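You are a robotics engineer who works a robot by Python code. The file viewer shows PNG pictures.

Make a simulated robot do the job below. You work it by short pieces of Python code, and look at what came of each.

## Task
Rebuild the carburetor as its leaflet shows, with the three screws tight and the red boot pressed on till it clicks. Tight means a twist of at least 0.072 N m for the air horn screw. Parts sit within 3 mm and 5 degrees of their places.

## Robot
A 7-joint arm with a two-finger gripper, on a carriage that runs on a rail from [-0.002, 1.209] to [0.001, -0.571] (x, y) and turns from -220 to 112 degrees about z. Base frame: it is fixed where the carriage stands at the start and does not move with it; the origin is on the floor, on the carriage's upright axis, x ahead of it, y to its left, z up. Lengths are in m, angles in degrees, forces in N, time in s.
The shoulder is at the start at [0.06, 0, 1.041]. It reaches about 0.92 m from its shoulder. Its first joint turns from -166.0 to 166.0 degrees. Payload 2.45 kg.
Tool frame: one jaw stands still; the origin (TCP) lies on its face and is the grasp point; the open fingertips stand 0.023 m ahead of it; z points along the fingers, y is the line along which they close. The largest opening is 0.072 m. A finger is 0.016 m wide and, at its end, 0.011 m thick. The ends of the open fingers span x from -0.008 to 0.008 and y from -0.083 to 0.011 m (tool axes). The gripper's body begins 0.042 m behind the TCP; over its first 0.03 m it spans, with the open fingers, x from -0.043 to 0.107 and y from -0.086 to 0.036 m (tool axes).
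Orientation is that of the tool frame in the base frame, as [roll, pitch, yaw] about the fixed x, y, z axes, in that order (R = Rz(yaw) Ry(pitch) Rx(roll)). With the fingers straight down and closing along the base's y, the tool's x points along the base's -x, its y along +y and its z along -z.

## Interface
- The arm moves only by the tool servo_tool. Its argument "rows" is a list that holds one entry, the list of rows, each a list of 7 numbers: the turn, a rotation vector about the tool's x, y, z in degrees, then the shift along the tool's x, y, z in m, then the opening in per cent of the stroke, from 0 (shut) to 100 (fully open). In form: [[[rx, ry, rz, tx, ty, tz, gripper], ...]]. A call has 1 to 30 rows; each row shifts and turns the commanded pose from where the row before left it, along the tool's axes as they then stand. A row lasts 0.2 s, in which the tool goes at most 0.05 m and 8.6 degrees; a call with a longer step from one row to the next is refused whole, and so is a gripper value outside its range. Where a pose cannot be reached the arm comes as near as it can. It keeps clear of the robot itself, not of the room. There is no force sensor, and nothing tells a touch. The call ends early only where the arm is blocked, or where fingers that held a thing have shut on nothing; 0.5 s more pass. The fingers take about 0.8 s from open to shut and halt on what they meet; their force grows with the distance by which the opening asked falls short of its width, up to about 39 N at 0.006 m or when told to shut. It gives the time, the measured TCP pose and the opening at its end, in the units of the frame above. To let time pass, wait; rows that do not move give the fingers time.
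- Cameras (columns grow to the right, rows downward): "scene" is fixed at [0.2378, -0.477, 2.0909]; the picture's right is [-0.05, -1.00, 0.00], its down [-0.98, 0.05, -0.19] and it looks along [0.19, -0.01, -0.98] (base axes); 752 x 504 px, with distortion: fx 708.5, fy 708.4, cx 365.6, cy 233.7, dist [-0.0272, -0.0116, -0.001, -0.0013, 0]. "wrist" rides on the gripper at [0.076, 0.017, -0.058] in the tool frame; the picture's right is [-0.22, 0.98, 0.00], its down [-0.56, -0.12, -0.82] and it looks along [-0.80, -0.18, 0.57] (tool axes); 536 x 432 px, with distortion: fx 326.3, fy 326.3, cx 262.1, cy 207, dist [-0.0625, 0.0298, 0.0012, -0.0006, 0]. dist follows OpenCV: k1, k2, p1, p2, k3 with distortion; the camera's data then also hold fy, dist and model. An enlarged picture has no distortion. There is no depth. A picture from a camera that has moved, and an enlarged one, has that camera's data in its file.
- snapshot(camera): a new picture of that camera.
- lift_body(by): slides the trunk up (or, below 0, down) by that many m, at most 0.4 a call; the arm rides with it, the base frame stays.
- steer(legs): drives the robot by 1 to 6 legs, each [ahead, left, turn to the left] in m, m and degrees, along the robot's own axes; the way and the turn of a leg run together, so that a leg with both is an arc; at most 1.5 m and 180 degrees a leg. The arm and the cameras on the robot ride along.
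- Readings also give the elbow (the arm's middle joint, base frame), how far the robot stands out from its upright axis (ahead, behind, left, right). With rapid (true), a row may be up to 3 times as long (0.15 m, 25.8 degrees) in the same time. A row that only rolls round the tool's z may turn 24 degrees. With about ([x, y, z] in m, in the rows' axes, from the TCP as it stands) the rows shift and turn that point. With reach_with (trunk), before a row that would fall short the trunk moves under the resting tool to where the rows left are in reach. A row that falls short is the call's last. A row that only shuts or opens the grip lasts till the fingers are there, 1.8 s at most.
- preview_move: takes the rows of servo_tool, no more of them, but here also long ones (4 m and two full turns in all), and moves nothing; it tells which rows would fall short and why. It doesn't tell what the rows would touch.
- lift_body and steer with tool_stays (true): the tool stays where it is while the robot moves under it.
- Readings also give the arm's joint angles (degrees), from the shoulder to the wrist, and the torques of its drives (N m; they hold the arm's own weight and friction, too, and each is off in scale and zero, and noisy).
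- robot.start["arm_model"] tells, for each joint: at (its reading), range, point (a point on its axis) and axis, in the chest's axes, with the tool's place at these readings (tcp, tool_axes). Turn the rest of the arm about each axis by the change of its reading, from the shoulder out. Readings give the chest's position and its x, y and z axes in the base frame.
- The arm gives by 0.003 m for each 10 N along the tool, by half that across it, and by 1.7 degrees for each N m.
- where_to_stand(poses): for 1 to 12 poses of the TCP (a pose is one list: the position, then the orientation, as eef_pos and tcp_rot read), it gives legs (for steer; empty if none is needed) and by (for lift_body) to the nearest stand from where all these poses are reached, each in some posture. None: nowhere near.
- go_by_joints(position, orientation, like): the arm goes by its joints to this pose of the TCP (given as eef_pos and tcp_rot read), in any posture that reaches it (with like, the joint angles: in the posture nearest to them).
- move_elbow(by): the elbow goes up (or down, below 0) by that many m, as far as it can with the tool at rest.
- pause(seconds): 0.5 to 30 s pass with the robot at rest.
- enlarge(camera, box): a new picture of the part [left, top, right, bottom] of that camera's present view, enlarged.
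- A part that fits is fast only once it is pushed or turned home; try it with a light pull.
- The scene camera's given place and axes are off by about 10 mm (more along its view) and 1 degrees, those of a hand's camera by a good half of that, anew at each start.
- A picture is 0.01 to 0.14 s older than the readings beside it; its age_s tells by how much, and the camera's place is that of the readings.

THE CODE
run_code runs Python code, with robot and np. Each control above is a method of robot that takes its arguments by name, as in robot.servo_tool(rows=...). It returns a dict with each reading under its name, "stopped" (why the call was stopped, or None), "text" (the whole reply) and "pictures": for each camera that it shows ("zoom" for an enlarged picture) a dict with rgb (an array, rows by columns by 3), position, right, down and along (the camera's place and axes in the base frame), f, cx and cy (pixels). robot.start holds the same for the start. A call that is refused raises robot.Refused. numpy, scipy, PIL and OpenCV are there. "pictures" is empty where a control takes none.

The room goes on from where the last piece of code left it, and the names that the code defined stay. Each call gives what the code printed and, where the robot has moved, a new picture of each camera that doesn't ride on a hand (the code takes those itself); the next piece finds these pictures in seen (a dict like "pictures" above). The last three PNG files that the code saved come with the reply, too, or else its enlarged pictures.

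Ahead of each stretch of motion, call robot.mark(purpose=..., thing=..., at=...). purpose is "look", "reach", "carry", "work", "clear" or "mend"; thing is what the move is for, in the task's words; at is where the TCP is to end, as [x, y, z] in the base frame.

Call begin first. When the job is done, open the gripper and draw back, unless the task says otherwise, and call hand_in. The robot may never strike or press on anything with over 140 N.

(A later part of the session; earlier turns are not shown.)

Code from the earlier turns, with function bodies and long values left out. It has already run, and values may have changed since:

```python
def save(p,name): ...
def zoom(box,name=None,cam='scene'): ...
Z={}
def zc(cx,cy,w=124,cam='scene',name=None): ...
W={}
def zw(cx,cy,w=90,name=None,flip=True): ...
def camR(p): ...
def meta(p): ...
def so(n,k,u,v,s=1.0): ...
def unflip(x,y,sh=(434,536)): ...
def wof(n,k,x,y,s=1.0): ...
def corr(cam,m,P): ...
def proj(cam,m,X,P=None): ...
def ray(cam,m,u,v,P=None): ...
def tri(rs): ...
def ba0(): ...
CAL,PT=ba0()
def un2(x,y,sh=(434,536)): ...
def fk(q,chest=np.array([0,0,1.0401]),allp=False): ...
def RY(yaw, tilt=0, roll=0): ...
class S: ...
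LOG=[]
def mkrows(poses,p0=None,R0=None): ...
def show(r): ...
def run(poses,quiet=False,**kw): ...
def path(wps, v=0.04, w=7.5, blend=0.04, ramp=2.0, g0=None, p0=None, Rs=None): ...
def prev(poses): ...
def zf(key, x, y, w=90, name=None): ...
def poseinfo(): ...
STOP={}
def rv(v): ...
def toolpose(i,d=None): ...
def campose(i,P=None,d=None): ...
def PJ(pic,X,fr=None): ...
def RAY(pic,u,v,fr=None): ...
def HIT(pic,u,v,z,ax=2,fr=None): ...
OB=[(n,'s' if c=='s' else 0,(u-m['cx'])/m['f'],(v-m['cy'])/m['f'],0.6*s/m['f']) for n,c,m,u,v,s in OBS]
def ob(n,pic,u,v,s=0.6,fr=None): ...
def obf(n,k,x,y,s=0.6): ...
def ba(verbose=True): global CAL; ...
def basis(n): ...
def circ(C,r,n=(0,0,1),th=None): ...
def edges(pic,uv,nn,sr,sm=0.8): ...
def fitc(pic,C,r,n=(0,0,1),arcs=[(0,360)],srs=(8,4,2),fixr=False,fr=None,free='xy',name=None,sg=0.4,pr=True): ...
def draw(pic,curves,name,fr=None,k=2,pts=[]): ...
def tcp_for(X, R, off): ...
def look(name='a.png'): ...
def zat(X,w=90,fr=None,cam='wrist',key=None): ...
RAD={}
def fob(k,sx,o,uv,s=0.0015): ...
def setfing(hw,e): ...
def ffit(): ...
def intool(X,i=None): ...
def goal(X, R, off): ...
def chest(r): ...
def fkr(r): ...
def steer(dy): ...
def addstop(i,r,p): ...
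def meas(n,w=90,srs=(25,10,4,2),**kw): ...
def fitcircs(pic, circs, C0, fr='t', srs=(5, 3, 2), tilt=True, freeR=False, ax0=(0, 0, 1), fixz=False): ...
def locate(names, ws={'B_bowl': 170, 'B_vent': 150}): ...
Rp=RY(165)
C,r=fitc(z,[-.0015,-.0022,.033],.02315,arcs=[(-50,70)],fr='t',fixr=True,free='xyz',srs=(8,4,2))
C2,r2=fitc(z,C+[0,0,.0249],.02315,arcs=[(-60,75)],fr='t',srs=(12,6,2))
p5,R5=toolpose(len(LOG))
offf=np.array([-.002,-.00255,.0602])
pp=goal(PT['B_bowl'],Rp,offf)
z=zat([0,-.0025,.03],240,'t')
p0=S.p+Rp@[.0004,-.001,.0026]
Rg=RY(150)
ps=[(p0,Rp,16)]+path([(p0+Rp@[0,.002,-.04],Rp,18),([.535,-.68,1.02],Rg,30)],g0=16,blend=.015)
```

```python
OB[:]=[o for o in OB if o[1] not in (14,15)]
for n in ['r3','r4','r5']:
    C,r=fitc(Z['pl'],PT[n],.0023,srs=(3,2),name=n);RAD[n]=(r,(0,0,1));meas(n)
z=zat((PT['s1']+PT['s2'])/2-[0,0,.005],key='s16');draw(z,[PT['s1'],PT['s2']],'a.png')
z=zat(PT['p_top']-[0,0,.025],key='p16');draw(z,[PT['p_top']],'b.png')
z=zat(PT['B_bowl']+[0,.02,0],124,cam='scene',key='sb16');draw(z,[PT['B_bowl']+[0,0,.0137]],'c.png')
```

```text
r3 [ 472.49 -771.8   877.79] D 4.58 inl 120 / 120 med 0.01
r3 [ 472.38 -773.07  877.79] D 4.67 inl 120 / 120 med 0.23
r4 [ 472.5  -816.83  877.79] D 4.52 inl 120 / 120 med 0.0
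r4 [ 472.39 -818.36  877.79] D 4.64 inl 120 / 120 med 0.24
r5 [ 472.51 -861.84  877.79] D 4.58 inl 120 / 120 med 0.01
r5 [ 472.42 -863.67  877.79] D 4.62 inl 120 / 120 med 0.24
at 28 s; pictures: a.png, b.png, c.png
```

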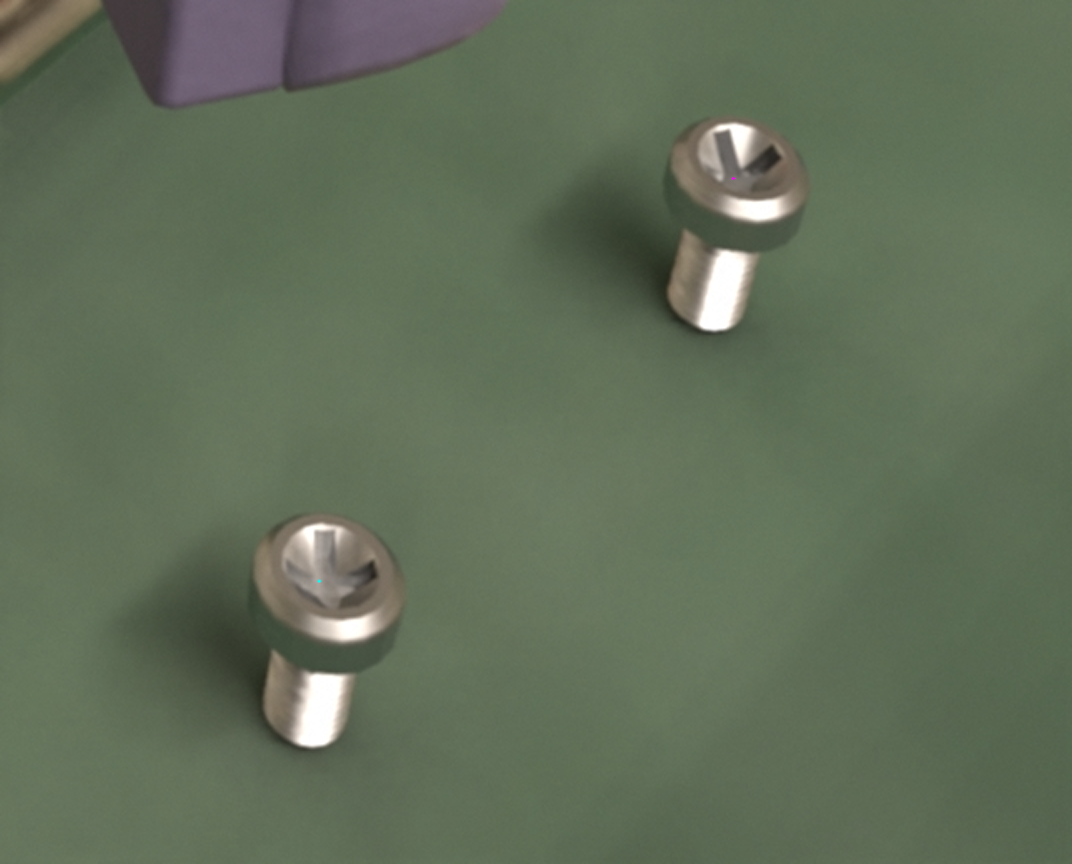

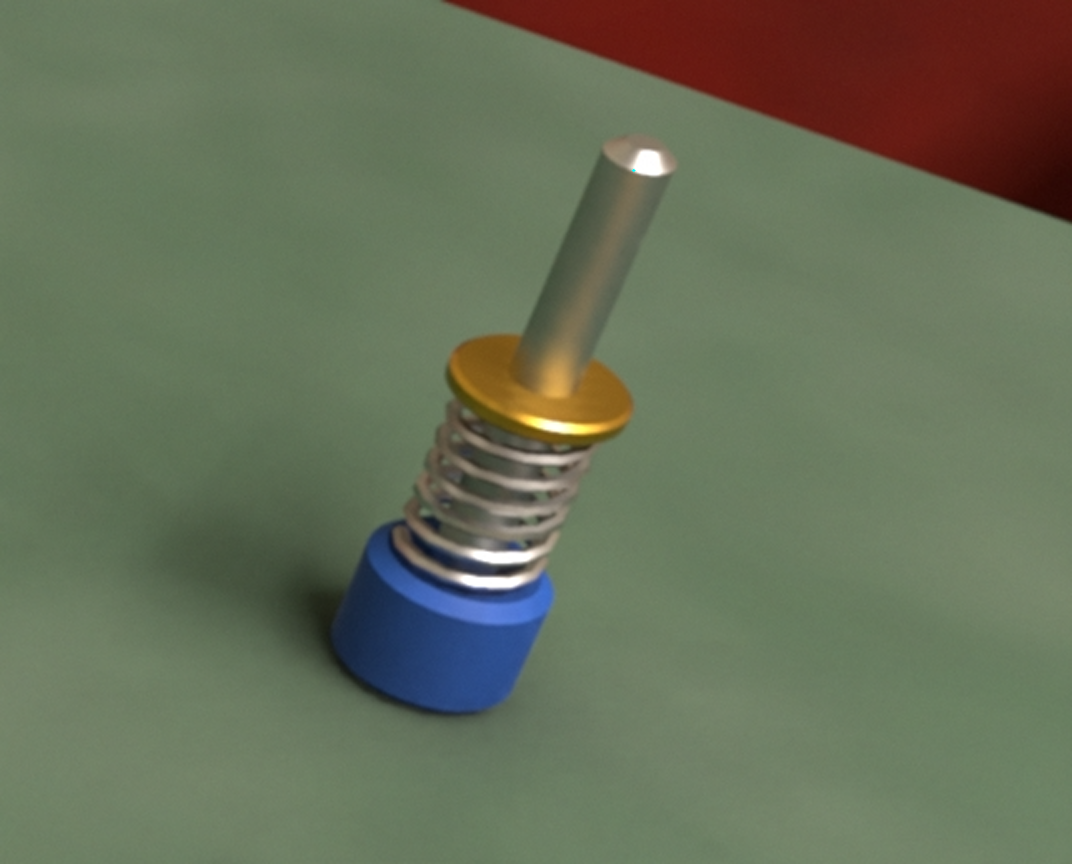

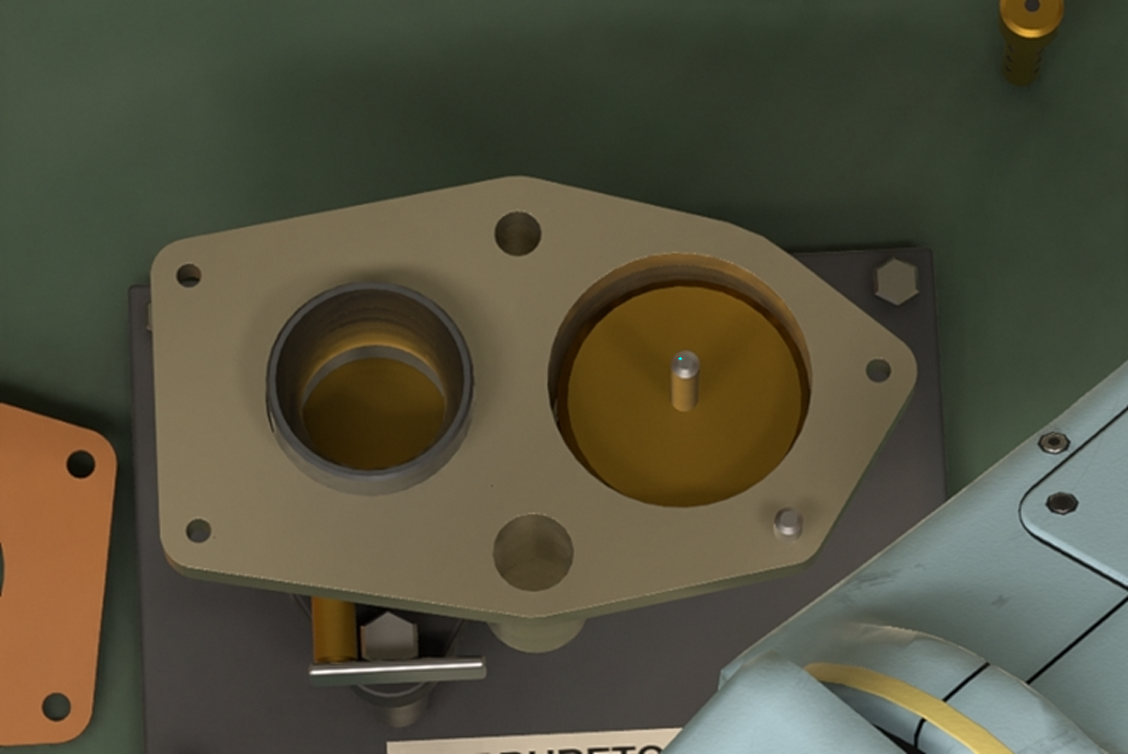

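```python
OB[:]=[o for o in OB if not(o[0] in('s1','s2','p_top') and o[1]==0)]
obf('s1','s16',330,568,1);obf('s2','s16',739,159,1);obf('p_top','p16',642,141,1)
ba();print(PT['p_top'],PT['s1'],PT['s2'])
pg=tcp_for(PT['p_top'],Rg,[0,-.0045,.008])
robot.mark(purpose='reach',thing='pump plunger',at=list(map(float,pg)))
steer(-.2)
S.p=S.p+[-.0008,.0015,.0004]
run(path([(pg+[0,.01,.045],Rg,25),(pg+[0,0,.024],Rg,25)]));look()
z=zat(PT['p_top']-[0,0,.02],130,key='p18');draw(z,[PT['p_top']],'b.png')
```

```text
cost 32.1 n 145
CAL [ 0.0056 -0.     -0.0023  0.0007  0.0047 -0.0008 -0.0062  0.0009  0.013  -0.009  -0.0075  0.0155]
sd  [0.0015 0.0022 0.001  0.0019 0.0013 0.0009 0.0001 0.0001 0.0002 0.0012 0.0011 0.0009] pt sd [0.0004 0.0003 0.0004]
mount [ 0.0664  0.0085 -0.0513]
finger res [-0.4415 -0.5324 -1.2897 -0.2737 -0.7212  0.5591  2.0651 -0.2565  1.2134  0.4248 -0.5591  0.8107]
 stop 10 [ 0.1089  0.3454 -0.1938] [-0.0064 -0.0014  0.0153]
 stop 11 [-0.217  -0.5503  0.3739] [-0.0141 -0.0396 -0.005 ]
 stop 13 [ 0.088  -0.3153 -0.5298] [-0.0075 -0.001   0.0002]
 stop 16 [ 0.1266  0.1562 -0.6191] [ 0.0614 -0.0425 -0.0917]
[ 0.5263 -0.9363  0.9124] [ 0.5473 -0.7635  0.8744] [ 0.5472 -0.8081  0.8744]
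t 30.2 pos [0.5342, -0.8713, 1.0197] rot [180.0, 0.1, 150.4] open 0.0198 | err mm [-1.4  4.2 -0.9] deg [-0.06 -0.08  0.29] stopped None
   q [38.3, 48.6, -10.2, 62.7, -15.4, 82.0, -41.4] tau [1.79, -36.01, -0.94, -8.54, 0.11, -0.1, 0.0] chest [0.0006, -0.4342, 1.041]
[0.0042, -0.4324, 0.3] [[1.0, 0.0077, 0.0], [-0.0077, 1.0, 0.0], [0.0, 0.0, 1.0]]
t 31.6 pos [0.5287, -0.9302, 0.943] rot [180.0, 0.0, 150.4] open 0.0174 | err mm [ 0.1  2.2 -1.4] deg [0.  0.  0.4] stopped None
   q [43.3, 59.3, -9.4, 54.0, -13.9, 79.5, -44.0] tau [1.78, -39.62, -0.74, -8.44, 0.19, -0.09, 0.04] chest [0.0009, -0.4332, 1.0408]
stop 18 vs cmd mm: fk [-0.7  4.  -0.7] read [ 0.1  2.2 -1.4] cam [-1.3  2.9 -0.3] rot [-0.04  0.    0.32]
at 32 s; pictures: scene, a.png, b.png
```

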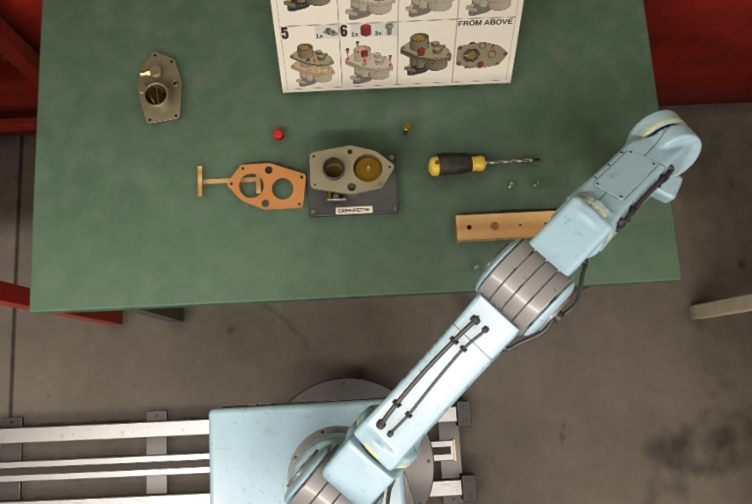

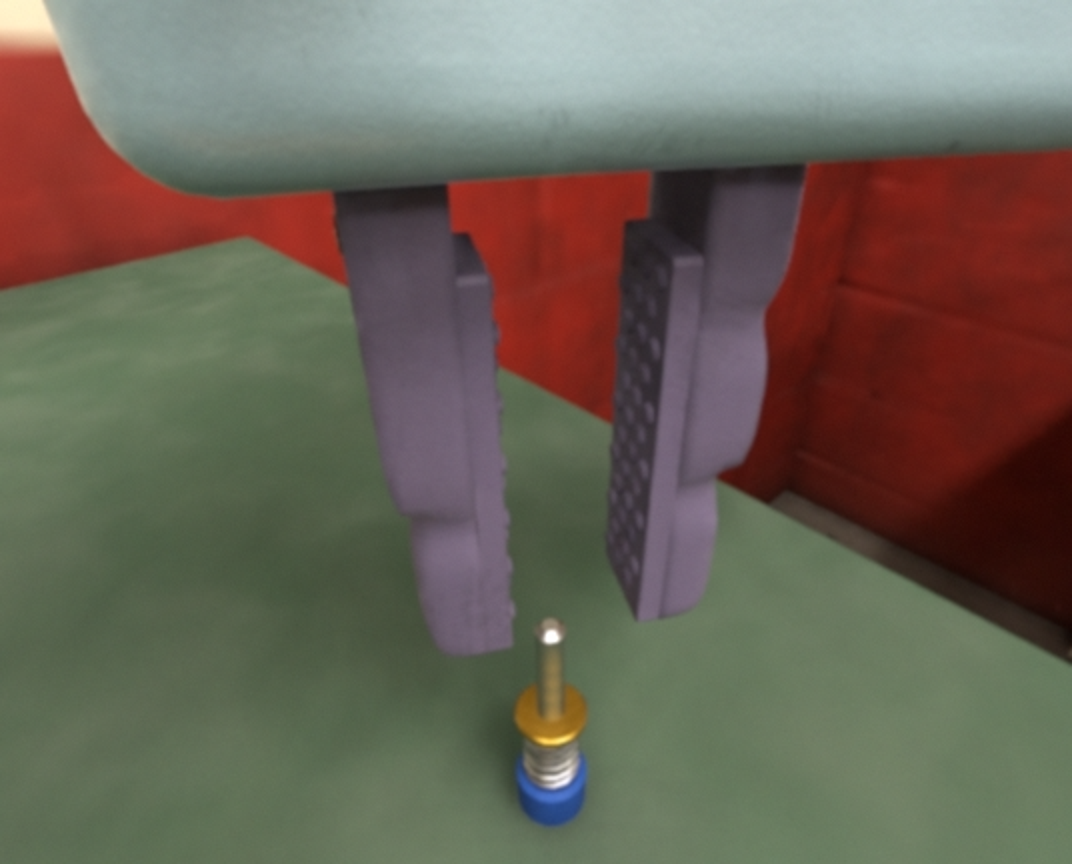

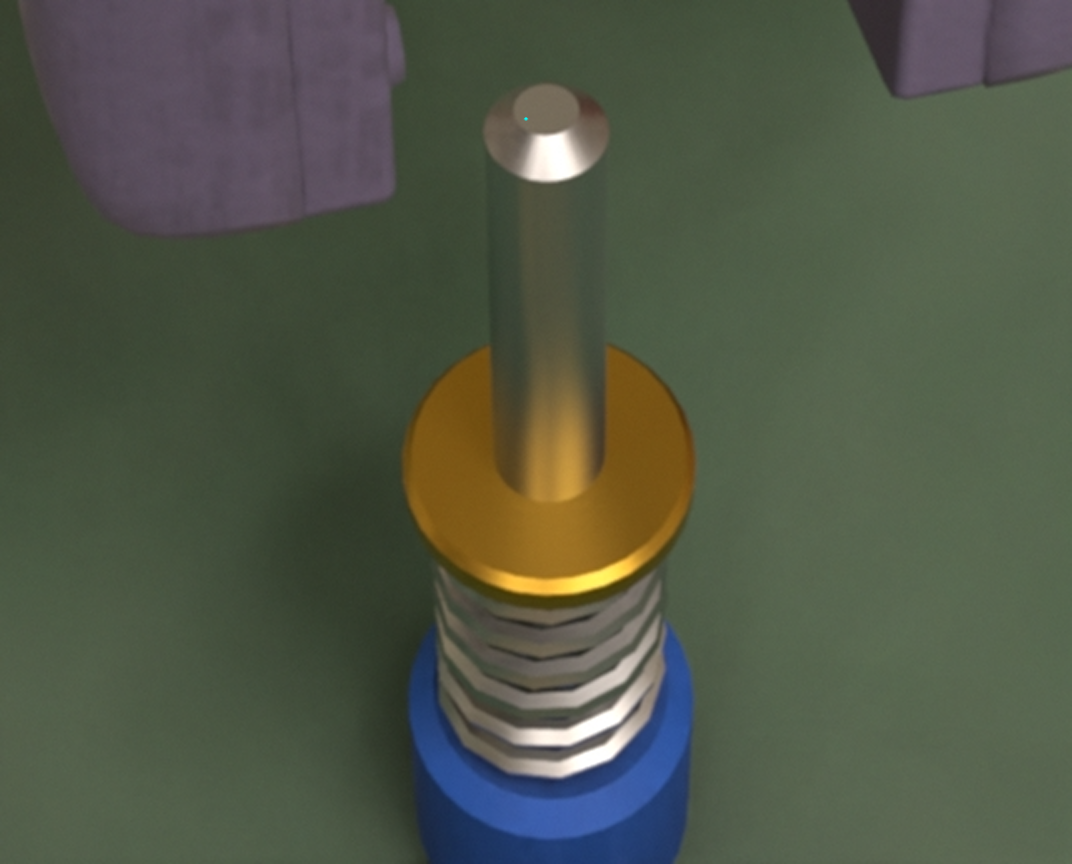

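```python
X=HIT(W['p18'],*unflip(546,108),PT['p_top'][2]);print(X,intool(X)*1e3)
Cw,rw=fitc(W['p18'],X-[0,0,.0235],.0064,arcs=[(30,110),(-160,-70)],free='z',srs=(10,4,2));print(X[2]-Cw[2])
z=zat(X-[0,0,.05]);Cb,rb=fitc(z,X-[0,0,.054],.007,arcs=[(80,220)],free='z',srs=(14,6,2));print(X[2]-Cb[2]);draw(z,[circ(Cb,rb)],'b.png')
pg=goal(X,Rg,[0,-.0025-.0005,.008])
run(path([(pg+Rg@[0,.0008,-.016],Rg,25),(pg,Rg,20)],v=.012,ramp=1));look(None)
z=zat([0,-.003,.028],170,'t',key='p19');draw(z,[],'a.png')
C,r=fitc(z,[0,-.003,.008+X[2]-Cw[2]],rw,arcs=[(-100,-40),(40,60)],fixr=True,fr='t',srs=(12,5,2))
```

```text
[ 0.5262 -0.9373  0.9124] [-2.0975 -7.5509 31.3865]
 [ 526.15 -937.29  888.76] D 13.25 inl 54 / 57 med 0.22
0.02362208251926068
 [ 526.15 -937.29  859.24] D 14.01 inl 47 / 47 med 0.01
0.053146572977672335
t 33.0 pos [0.5266, -0.9341, 0.9212] rot [180.0, 0.1, 150.4] open 0.0143 | err mm [-1.6  3.4  0.2] deg [-0.05 -0.09  0.4 ] stopped None
   q [43.8, 61.3, -9.1, 53.7, -13.1, 77.3, -43.5] tau [1.89, -39.52, -0.56, -8.22, 0.13, -0.04, -0.01] chest [0.0008, -0.4331, 1.0408]
stop 19 vs cmd mm: fk [-1.2  3.9  0.4] read [-1.6  3.4  0.2] cam [-0.4  1.   0.2] rot [-0.11 -0.    0.31]
 [ 0.29 -3.19 31.62] D 13.25 inl 24 / 27 med 0.28
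at 33 s; pictures: scene, b.png, a.png
```

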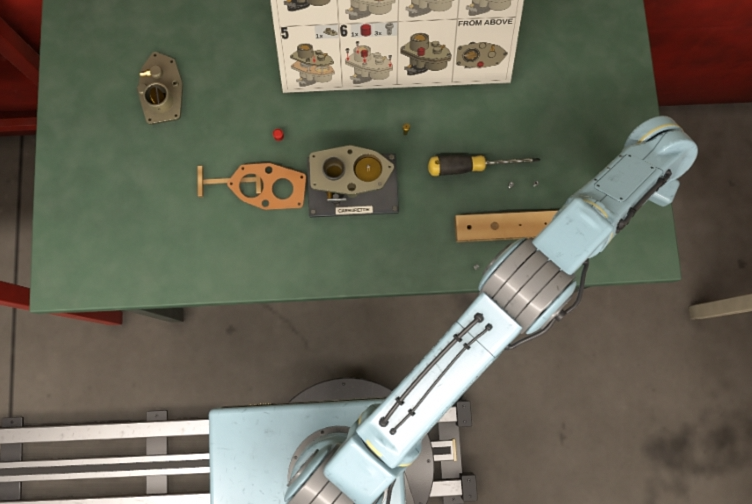

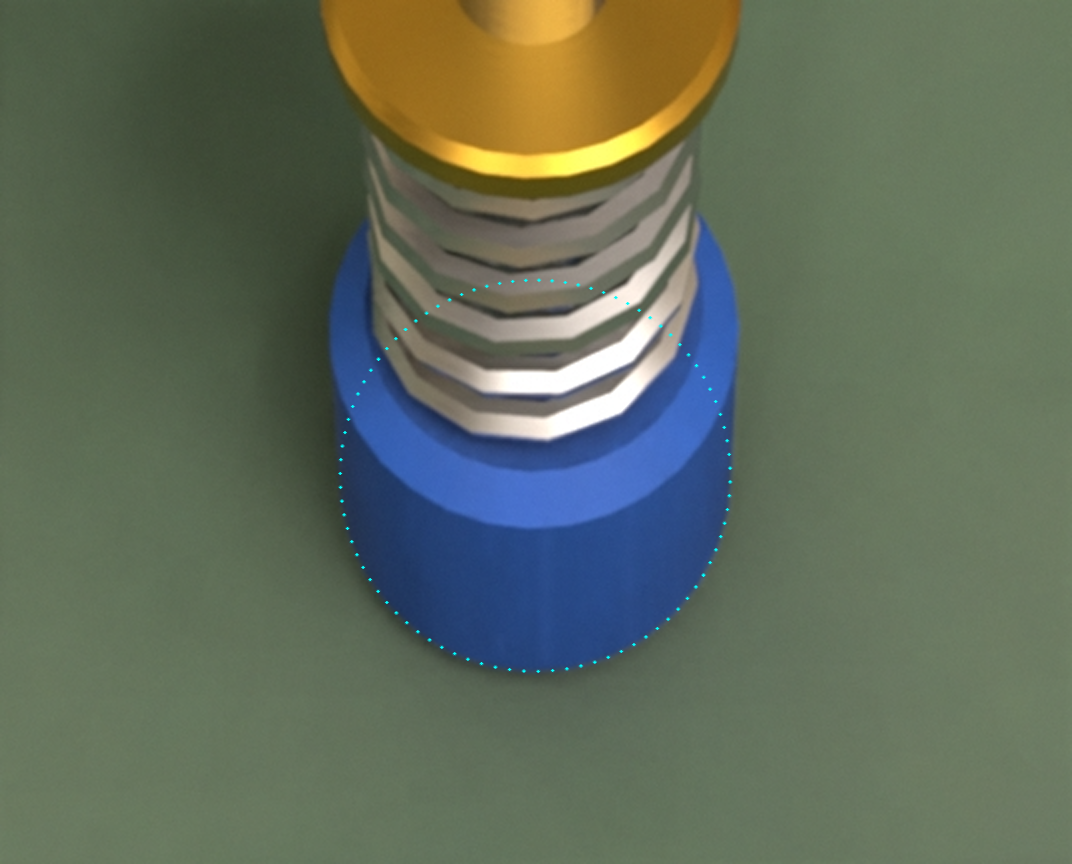

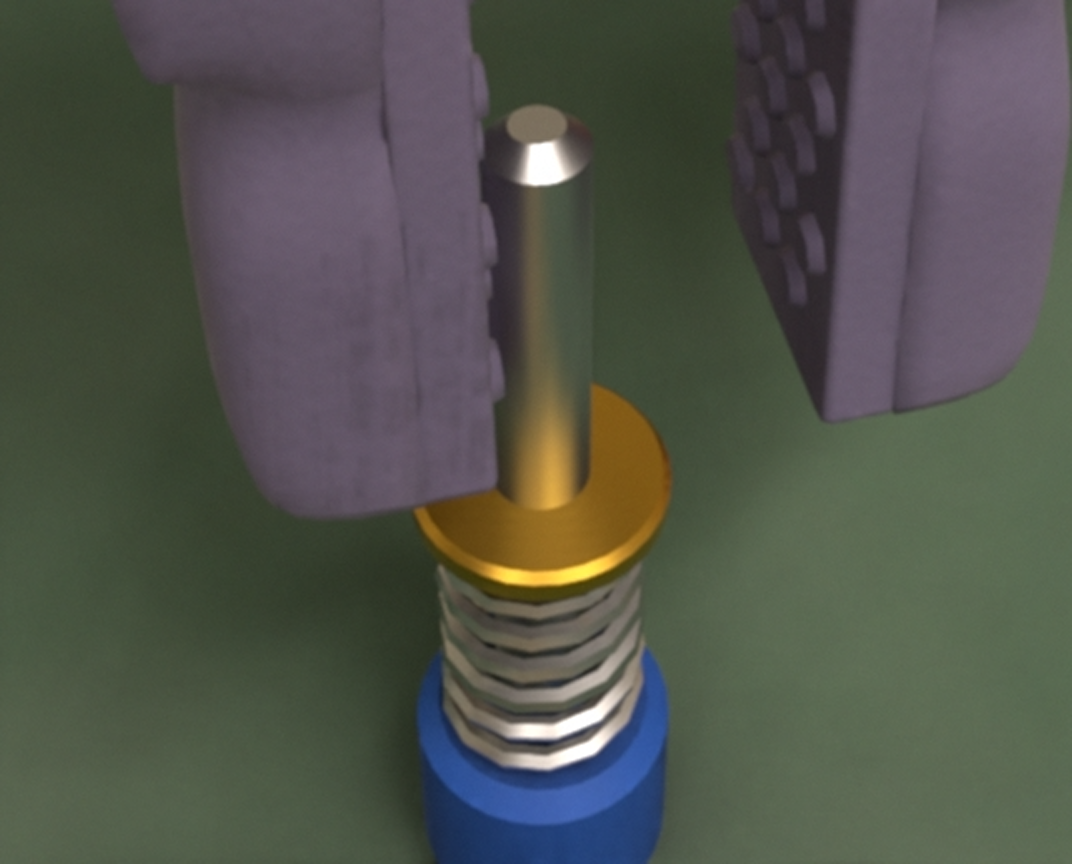

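```python
run([(S.p+Rg@[0,-.0004,0],Rg,0)])
offp=np.array([.0003,-.0025,.0618]);Rp=RY(180)
pp=tcp_for(PT['B_pump'],Rp,offp)
robot.mark(purpose='carry',thing='pump plunger',at=list(map(float,pp-[0,0,.032])))
run(path([(S.p+[0,0,.04],Rg,0),([.52,-.64,1.055],Rp,0)]))
steer(.135);look()
```

```text
t 33.8 pos [0.5273, -0.9368, 0.9222] rot [180.0, 0.1, 150.4] open 0.0046 | err mm [-0.7  1.   1.2] deg [-0.05 -0.09  0.4 ] stopped None
   q [43.8, 61.5, -9.1, 53.4, -13.2, 77.5, -43.6] tau [1.62, -38.97, -0.78, -8.6, 0.09, -0.07, 0.03] chest [0.0009, -0.4332, 1.0408]
t 36.5 pos [0.5162, -0.6366, 1.0547] rot [-179.8, -0.2, -180.0] open 0.0046 | err mm [-3.8  3.4 -0.3] deg [-0.2  0.2  0. ] stopped None
   q [22.9, 25.8, -2.0, 98.8, -16.8, 65.1, -42.6] tau [1.7, -25.71, 0.11, -7.9, 0.18, -0.1, 0.05] chest [0.0008, -0.4332, 1.0408]
t 38.0 pos [0.5172, -0.5005, 1.0541] rot [-179.8, -0.2, -180.0] open 0.0046 | err mm [-2.8  6.2 -1. ] deg [-0.19  0.19 -0.01] stopped None
   q [22.9, 25.9, -2.0, 98.7, -16.8, 65.1, -42.6] tau [1.62, -26.3, -0.06, -8.1, 0.04, -0.09, 0.04] chest [0.0008, -0.3, 1.0409]
[0.0004, -0.2993, 0.4] [[1.0, 0.0077, -0.0001], [-0.0077, 1.0, -0.0001], [0.0001, 0.0001, 1.0]]
stop 22 vs cmd mm: fk [-2.5  4.2  0.2] read [-2.8  6.2 -1. ] cam [-1.7  3.1  0.3] rot [-0.11  0.18  0.06]
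at 38 s; pictures: scene, a.png
```

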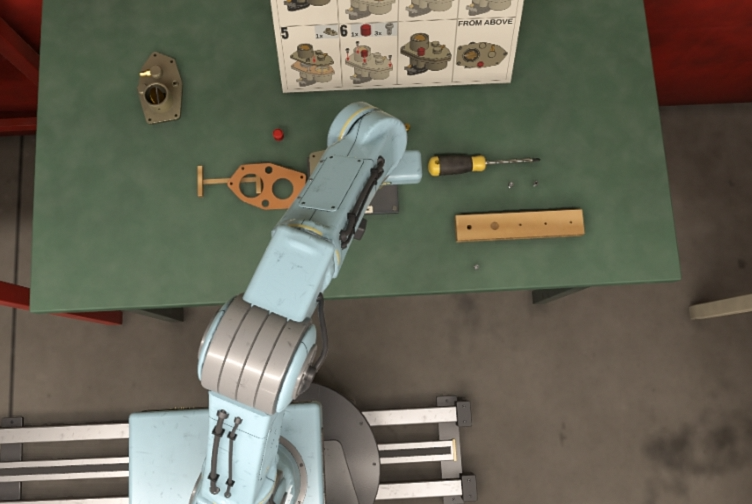

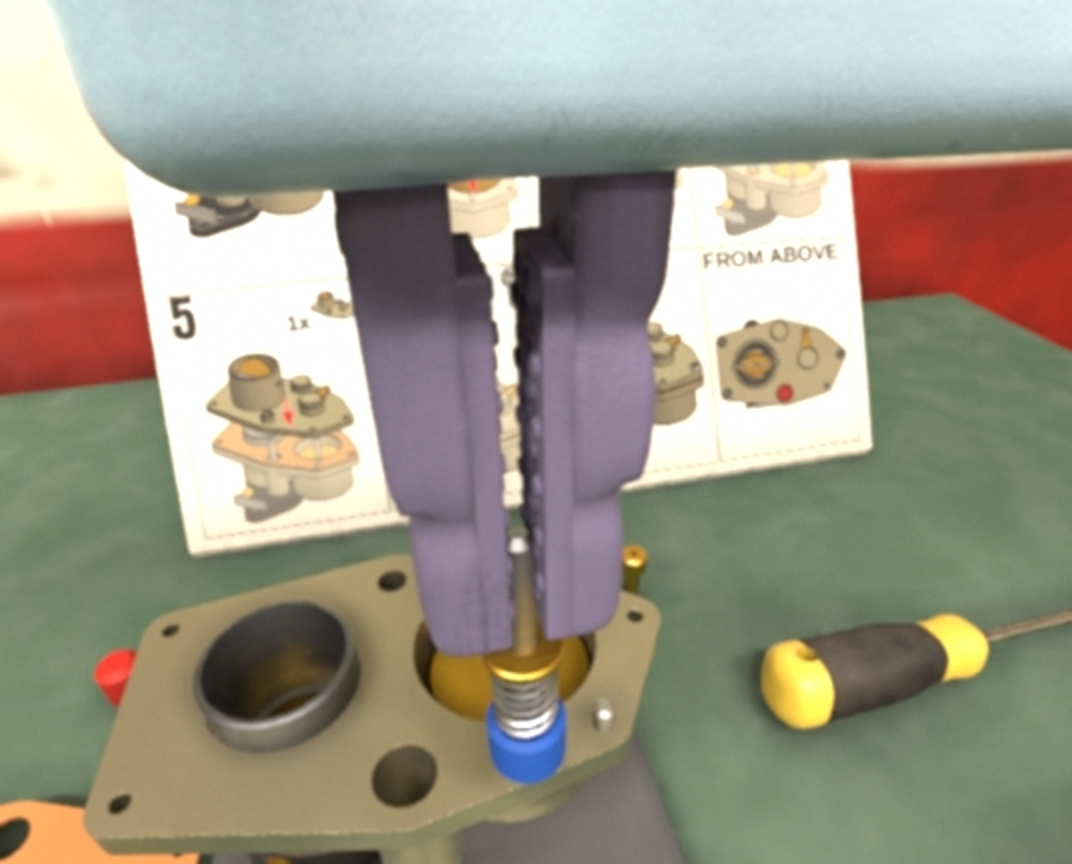

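```python
S.p=S.p+[-.002,.0035,0];del STOP[22];look(None)
for n in ['B_tip','B_jet','B_lf','B_ln','B_pump']: meas(n)
RAD['jet']=(.00145,(0,0,1));meas('jet',srs=(10,4,2))
ba()
z=zat([0,-.0025,.045],120,'t',key='p22')
Cw,_=fitc(z,[0.0003,-.0025,.0316],.00662,arcs=[(-100,-30),(30,60)],fr='t',srs=(8,4,2))
Cb,rb=fitc(z,[0.0003,-.0025,.0611],.007,arcs=[(-70,80)],fr='t',srs=(8,4,2));draw(z,[circ(Cw,.00662),circ(Cb,rb)],'a.png','t')
print(intool(PT['B_pump'])*1e3)
zat([.59,-.66,.875],130,key='dh22')
```

```text
stop 22 vs cmd mm: fk [-0.5  0.7  0.2] read [-0.8  2.7 -1. ] cam [ 0.3 -0.4  0.3] rot [-0.11  0.18  0.06]
B_tip [ 563.08 -544.2   967.95] D 4.49 inl 120 / 120 med 0.25
B_jet [ 591.96 -479.95  967.91] D 8.43 inl 120 / 120 med 0.24
B_lf [ 586.77 -419.88  967.89] D 4.46 inl 120 / 120 med 0.23
B_ln [ 538.73 -419.89  967.91] D 4.51 inl 120 / 120 med 0.23
B_pump [ 531.85 -480.03  967.91] D 14.45 inl 115 / 120 med 0.27
jet [ 656.5  -582.32  896.03] D 2.88 inl 120 / 120 med 0.03
cost 33.0 n 157
CAL [ 0.0056  0.     -0.0024  0.0007  0.0047 -0.0008 -0.0062  0.0009  0.013  -0.009  -0.0074  0.0156]
sd  [0.0014 0.0021 0.001  0.0018 0.0012 0.0009 0.0001 0.0001 0.0002 0.0011 0.0011 0.0009] pt sd [0.0004 0.0003 0.0004]
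mount [ 0.0664  0.0085 -0.0513]
finger res [-0.4548 -0.559  -1.2863 -0.2468 -0.7177  0.5789  2.0713 -0.2411  1.2183  0.4332 -0.5633  0.7994]
 stop 11 [-0.1939 -0.5612  0.3971] [-0.0144 -0.041  -0.0039]
 stop 13 [ 0.1335 -0.3595 -0.5066] [-0.0113 -0.0027  0.003 ]
 stop 16 [ 0.1674  0.099  -0.5841] [ 0.0565 -0.0434 -0.0877]
 stop 22 [-0.2036  0.292  -0.2173] [ 0.0649  0.0027 -0.0418]
 [-0.3  -1.96 31.6 ] D 13.77 inl 20 / 34 med 0.42
 [ 0.42 -2.53 61.1 ] D 13.89 inl 50 / 50 med 0.05
[-14.3415  22.6642  86.8464]
at 38 s; pictures: a.png
```

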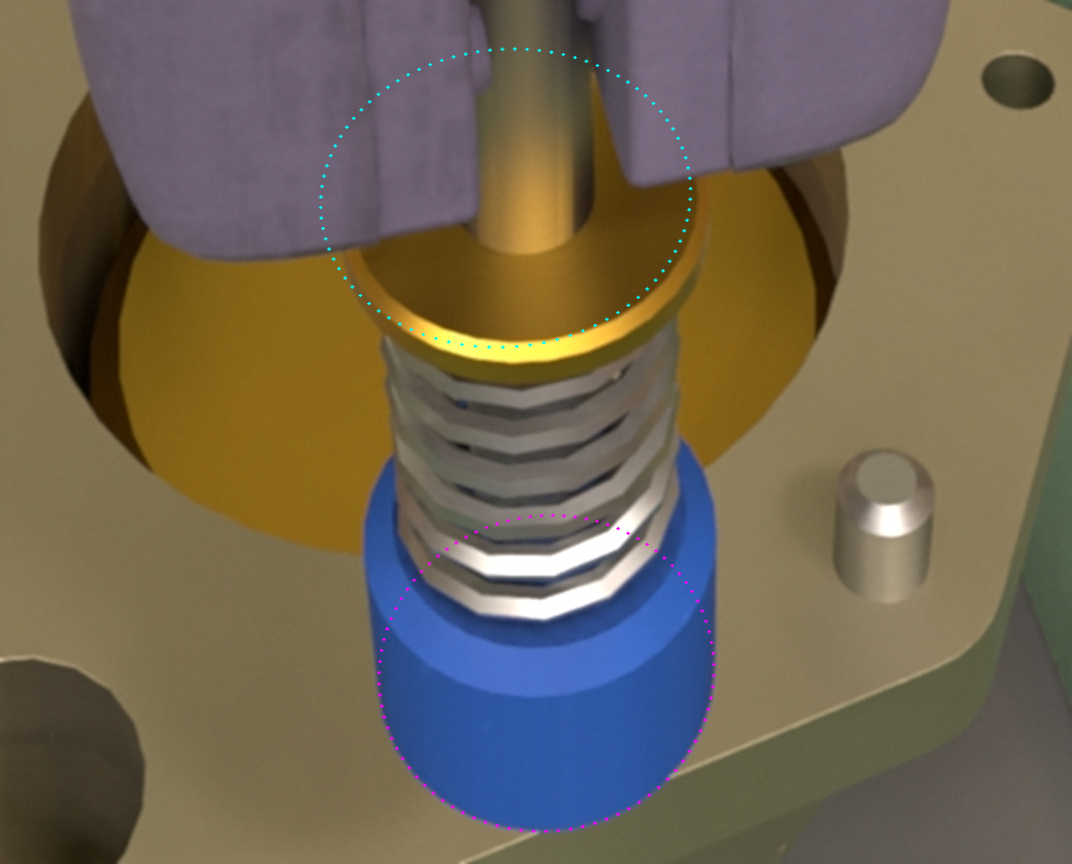

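```python
offp=np.array([.00042,-.00253,.0611]);pp=goal(PT['B_pump']+[0,0,.003],Rp,offp)
run(path([(pp+[0,0,.012],Rp,0),(pp,Rp,0)],v=.014,ramp=1));look(None);locate(['B_tip','B_ln']);print(intool(PT['B_pump'])*1e3)
z=zat(PT['B_pump']+[0,0,.005]);draw(z,[circ(PT['B_pump'],.00722)],'a.png')
z=zat(PT['B_pump']+[0,0,.01],124,cam='scene');draw(z,[],'c.png')
```

```text
t 40.1 pos [0.5322, -0.4783, 1.0329] rot [-179.8, -0.2, -180.0] open 0.0046 | err mm [-0.3 -0.2  0.6] deg [-0.2  0.2  0. ] stopped None
   q [20.1, 28.1, -1.6, 99.5, -15.8, 61.6, -38.2] tau [2.02, -26.64, -0.08, -7.84, 0.2, -0.08, 0.03] chest [0.0007, -0.2995, 1.0409]
stop 23 vs cmd mm: fk [-0.5 -0.5 -0.2] read [-0.3 -0.2  0.6] cam [ 0.7 -0.8  0.3] rot [-0.11  0.22  0.02]
B_tip [ 561.51 -544.34  967.98] D 4.48 inl 120 / 120 med 0.21
B_ln [ 537.51 -420.38  967.93] D 4.51 inl 120 / 120 med 0.24
located: true-cmd mm [0.68 0.32 0.21] deg [-0.1   0.21  0.04] res [ 1.1  0.9  0.2  0.1 -0.1  0.2  0.1  0.1 -0.  -0. ]
[ 1.3815 -1.7426 64.5535]
at 40 s; pictures: scene, a.png, c.png
```

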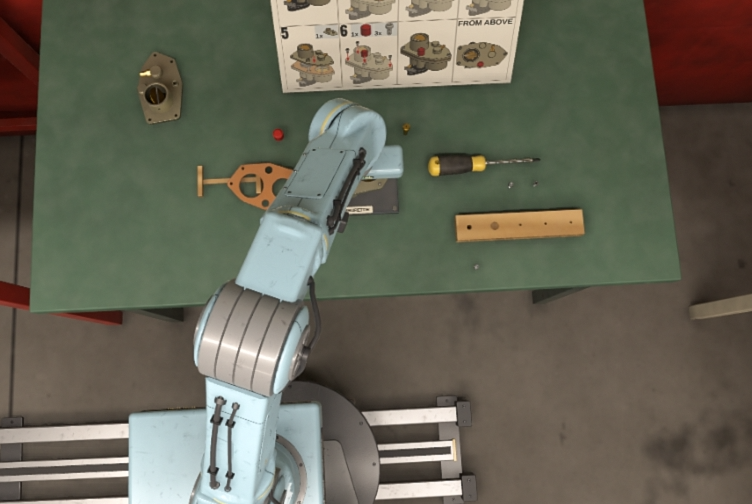

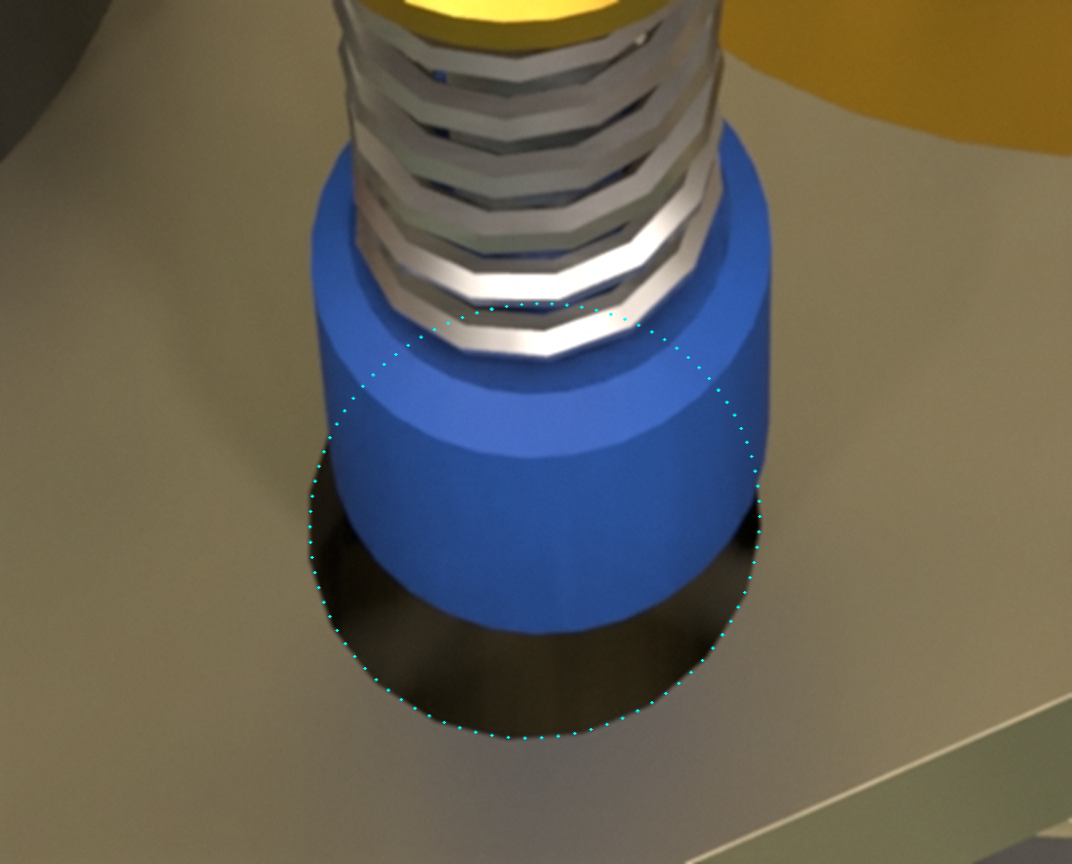

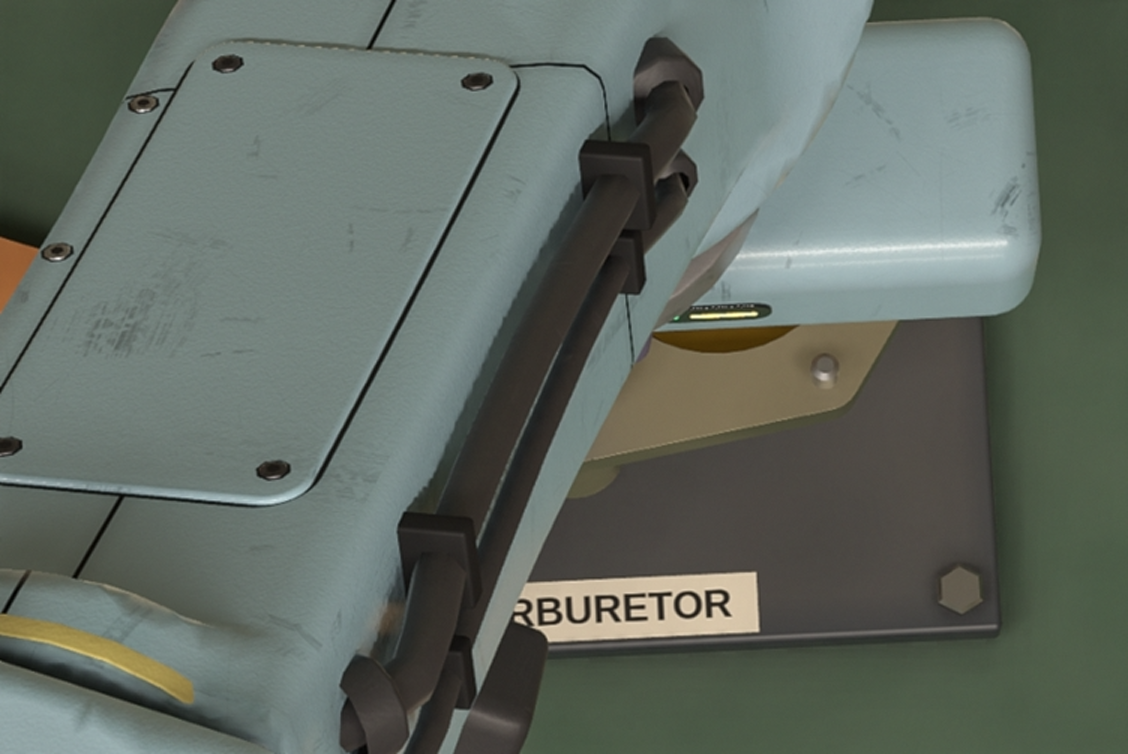

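```python
def nudge(d,g=None,R=None,**kw): return run([(S.p+S.R@(np.array(d)*1e-3),S.R if R is None else R,S.g if g is None else g)],**kw)
nudge([.95,.8,2.4]);look(None);locate(['B_tip','B_ln']);print(intool(PT['B_pump'])*1e3)
z=zat(PT['B_pump']+[0,0,.005]);draw(z,[],'a.png');fitc(z,offp,.00695,arcs=[(-70,80)],fr='t',srs=(8,4,2))
```

```text
t 40.5 pos [0.5306, -0.4763, 1.0318] rot [-179.8, -0.2, -180.0] open 0.0046 | err mm [-0.9  1.   1.9] deg [-0.2  0.2  0. ] stopped None
   q [20.1, 28.0, -1.6, 99.9, -15.7, 61.2, -38.0] tau [1.78, -27.44, 0.01, -7.73, 0.16, -0.07, 0.03] chest [0.0007, -0.2995, 1.0409]
stop 24 vs cmd mm: fk [-0.9 -0.9  1. ] read [-0.9  1.   1.9] cam [-0.1 -1.   0.6] rot [-0.08  0.2  -0.02]
B_tip [ 561.15 -543.6   967.98] D 4.47 inl 120 / 120 med 0.22
B_ln [ 537.22 -419.69  967.93] D 4.51 inl 120 / 120 med 0.24
located: true-cmd mm [ 0.57 -0.39  1.12] deg [-0.1   0.18  0.  ] res [ 1.4  0.1  0.3 -0.2 -0.2  0.3  0.1  0.1 -0.1 -0. ]
[ 0.3612 -1.8433 63.0645]
 [ 0.42 -2.52 61.1 ] D 13.96 inl 48 / 50 med 0.23
at 41 s; pictures: scene, a.png
```

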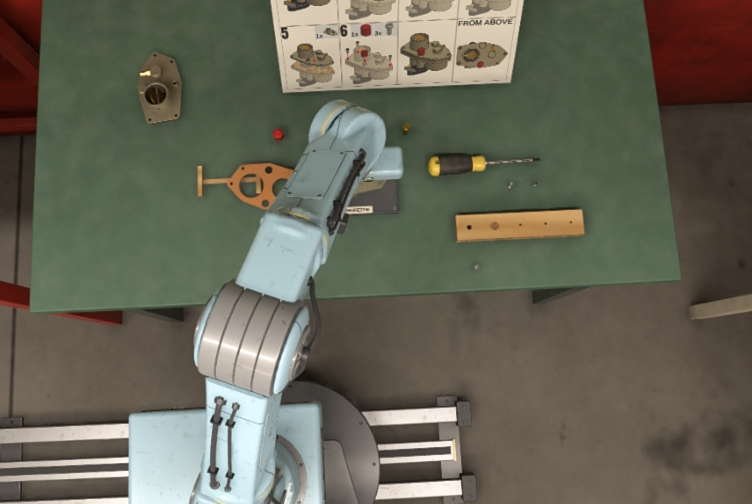

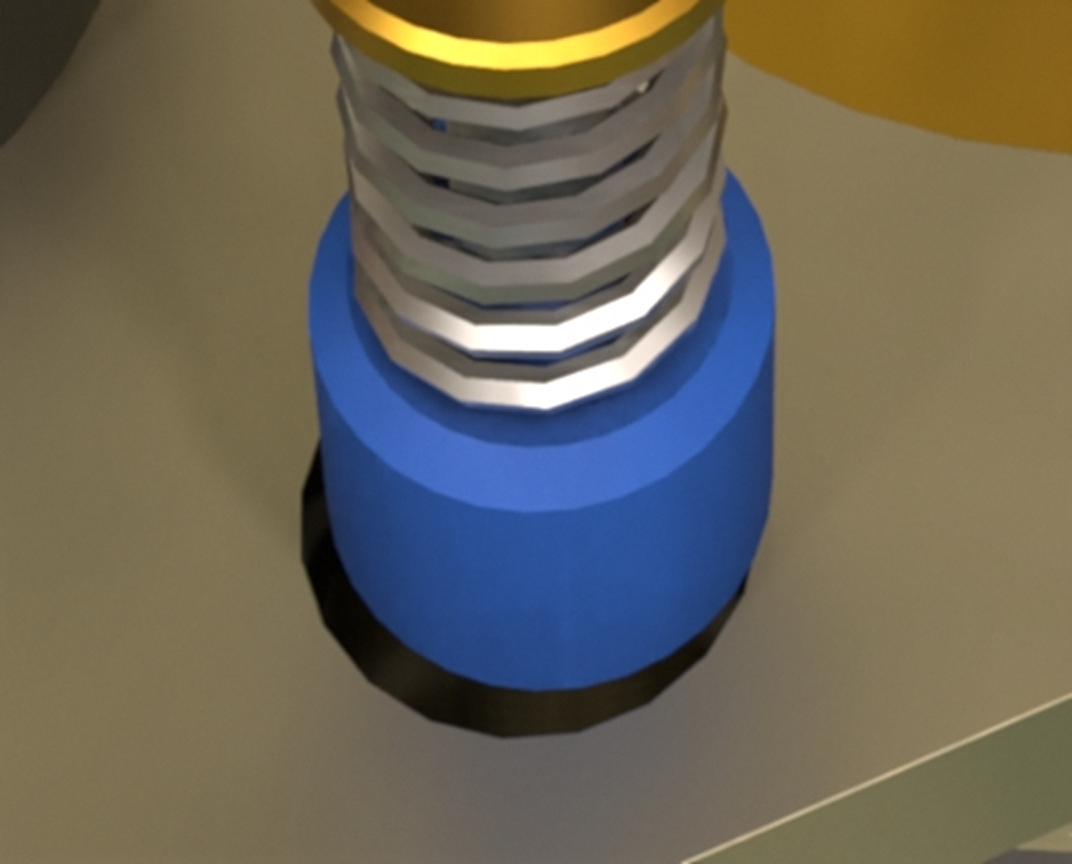

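```python
p0=S.p.copy()
run([(p0+Rp@[0,.0007,.0004],Rp,0),(p0+Rp@[0,.0007,.002],Rp,0),(p0+Rp@[0,.0006,.004],Rp,0)]);look(None);locate(['B_tip','B_ln']);print(intool(PT['B_pump'])*1e3)
z=zat(PT['B_pump']+[0,0,.005]);draw(z,[],'a.png')
```

```text
t 41.3 pos [0.5303, -0.4756, 1.0294] rot [-179.8, 0.0, -179.9] open 0.0046 | err mm [-1.2  1.1  3.5] deg [-0.2 -0.   0.1] stopped None
   q [20.0, 28.0, -1.6, 100.3, -15.5, 60.5, -37.7] tau [1.18, -21.63, 0.23, -5.71, 0.12, 0.09, -0.03] chest [0.0001, -0.2986, 1.0403]
stop 25 vs cmd mm: fk [-1.8  0.3  2.7] read [-1.2  1.1  3.5] cam [-0.7  0.6  4. ] rot [-0.17  0.02  0.01]
B_tip [ 560.88 -543.38  967.98] D 4.43 inl 120 / 120 med 0.23
B_ln [ 537.   -420.37  967.93] D 4.47 inl 120 / 120 med 0.24
located: true-cmd mm [-0.38  0.77  3.49] deg [-0.16  0.   -0.  ] res [ 1.   0.4  1.3  0.1 -0.1 -0.1 -0.   0.   0.1  0.1]
[-0.3933 -3.5341 61.4376]
at 41 s; pictures: scene, a.png
```

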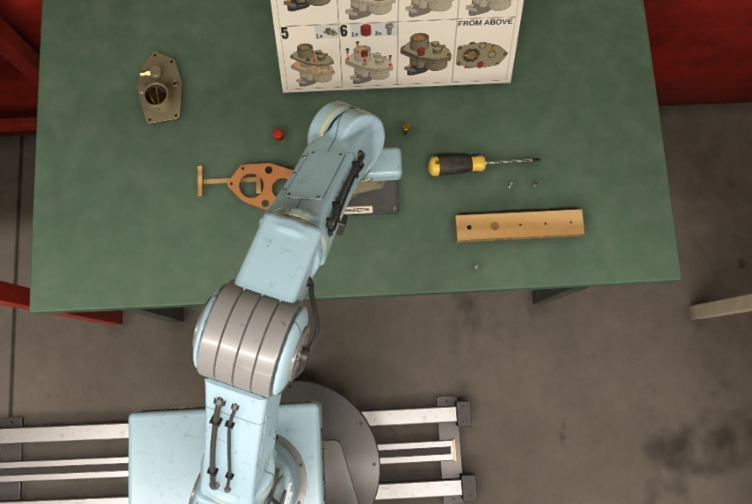

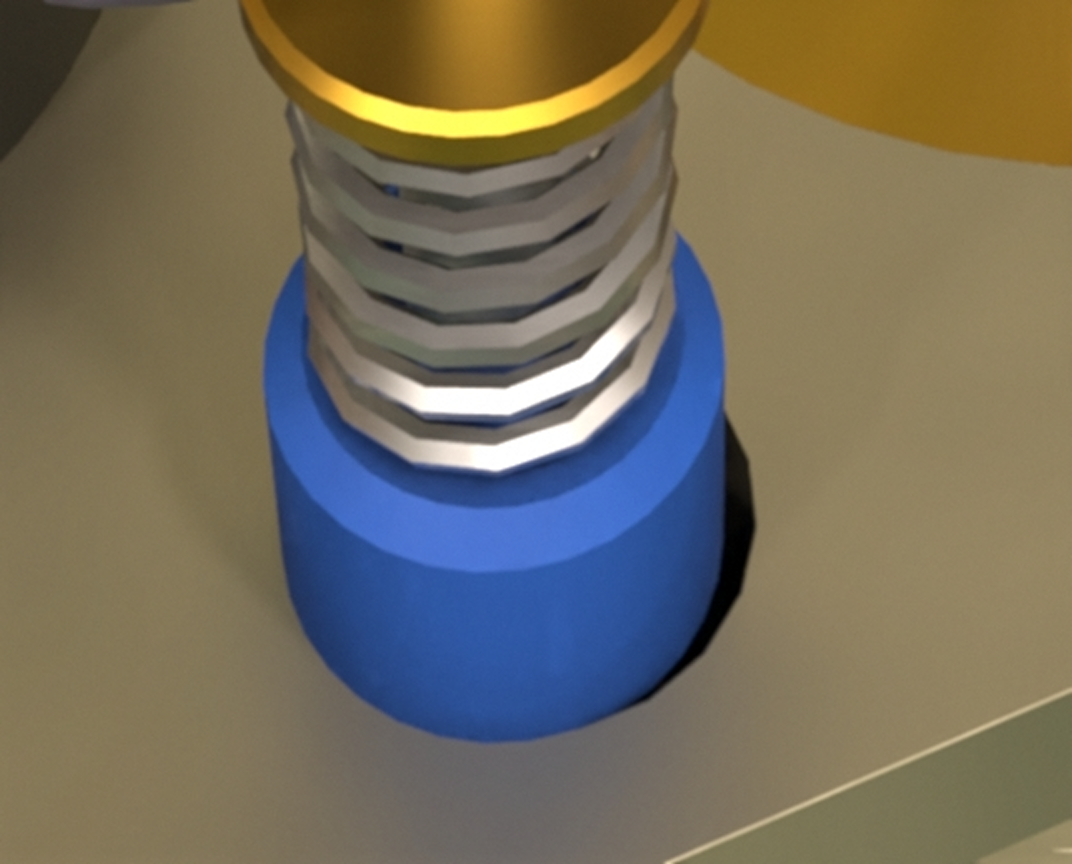

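```python
nudge([-.5,-.7,-1.8]);look(None);locate(['B_tip','B_ln']);print(intool(PT['B_pump'])*1e3)
z=zat(PT['B_pump']+[0,0,.005]);draw(z,[],'a.png');print(S.last['chest axes'])
```

```text
t 42.0 pos [0.5314, -0.4767, 1.0271] rot [-179.9, -0.2, 180.0] open 0.0046 | err mm [-0.6  0.7 -0.6] deg [-0.1  0.2  0. ] stopped None
   q [20.1, 28.2, -1.6, 100.2, -15.5, 60.5, -37.8] tau [1.53, -26.23, -0.07, -7.67, 0.07, 0.03, 0.04] chest [0.0005, -0.2987, 1.04]
stop 26 vs cmd mm: fk [-1.6 -0.  -0.9] read [-0.6  0.7 -0.6] cam [-0.5  1.3 -0.1] rot [-0.11  0.18 -0.  ]
B_tip [ 562.   -543.67  967.98] D 4.46 inl 120 / 120 med 0.23
B_ln [ 538.   -419.89  967.93] D 4.49 inl 120 / 120 med 0.24
located: true-cmd mm [-0.71  0.47 -0.23] deg [-0.11  0.17 -0.  ] res [ 0.3  0.2  0.4  0.  -0.1  0.   0.   0.   0.   0. ]
[-0.396  -2.5919 59.5127]
[[1.0, 0.0077, -0.0001], [-0.0077, 1.0, 0.0], [0.0001, 0.0, 1.0]]
at 42 s; pictures: scene, a.png
```

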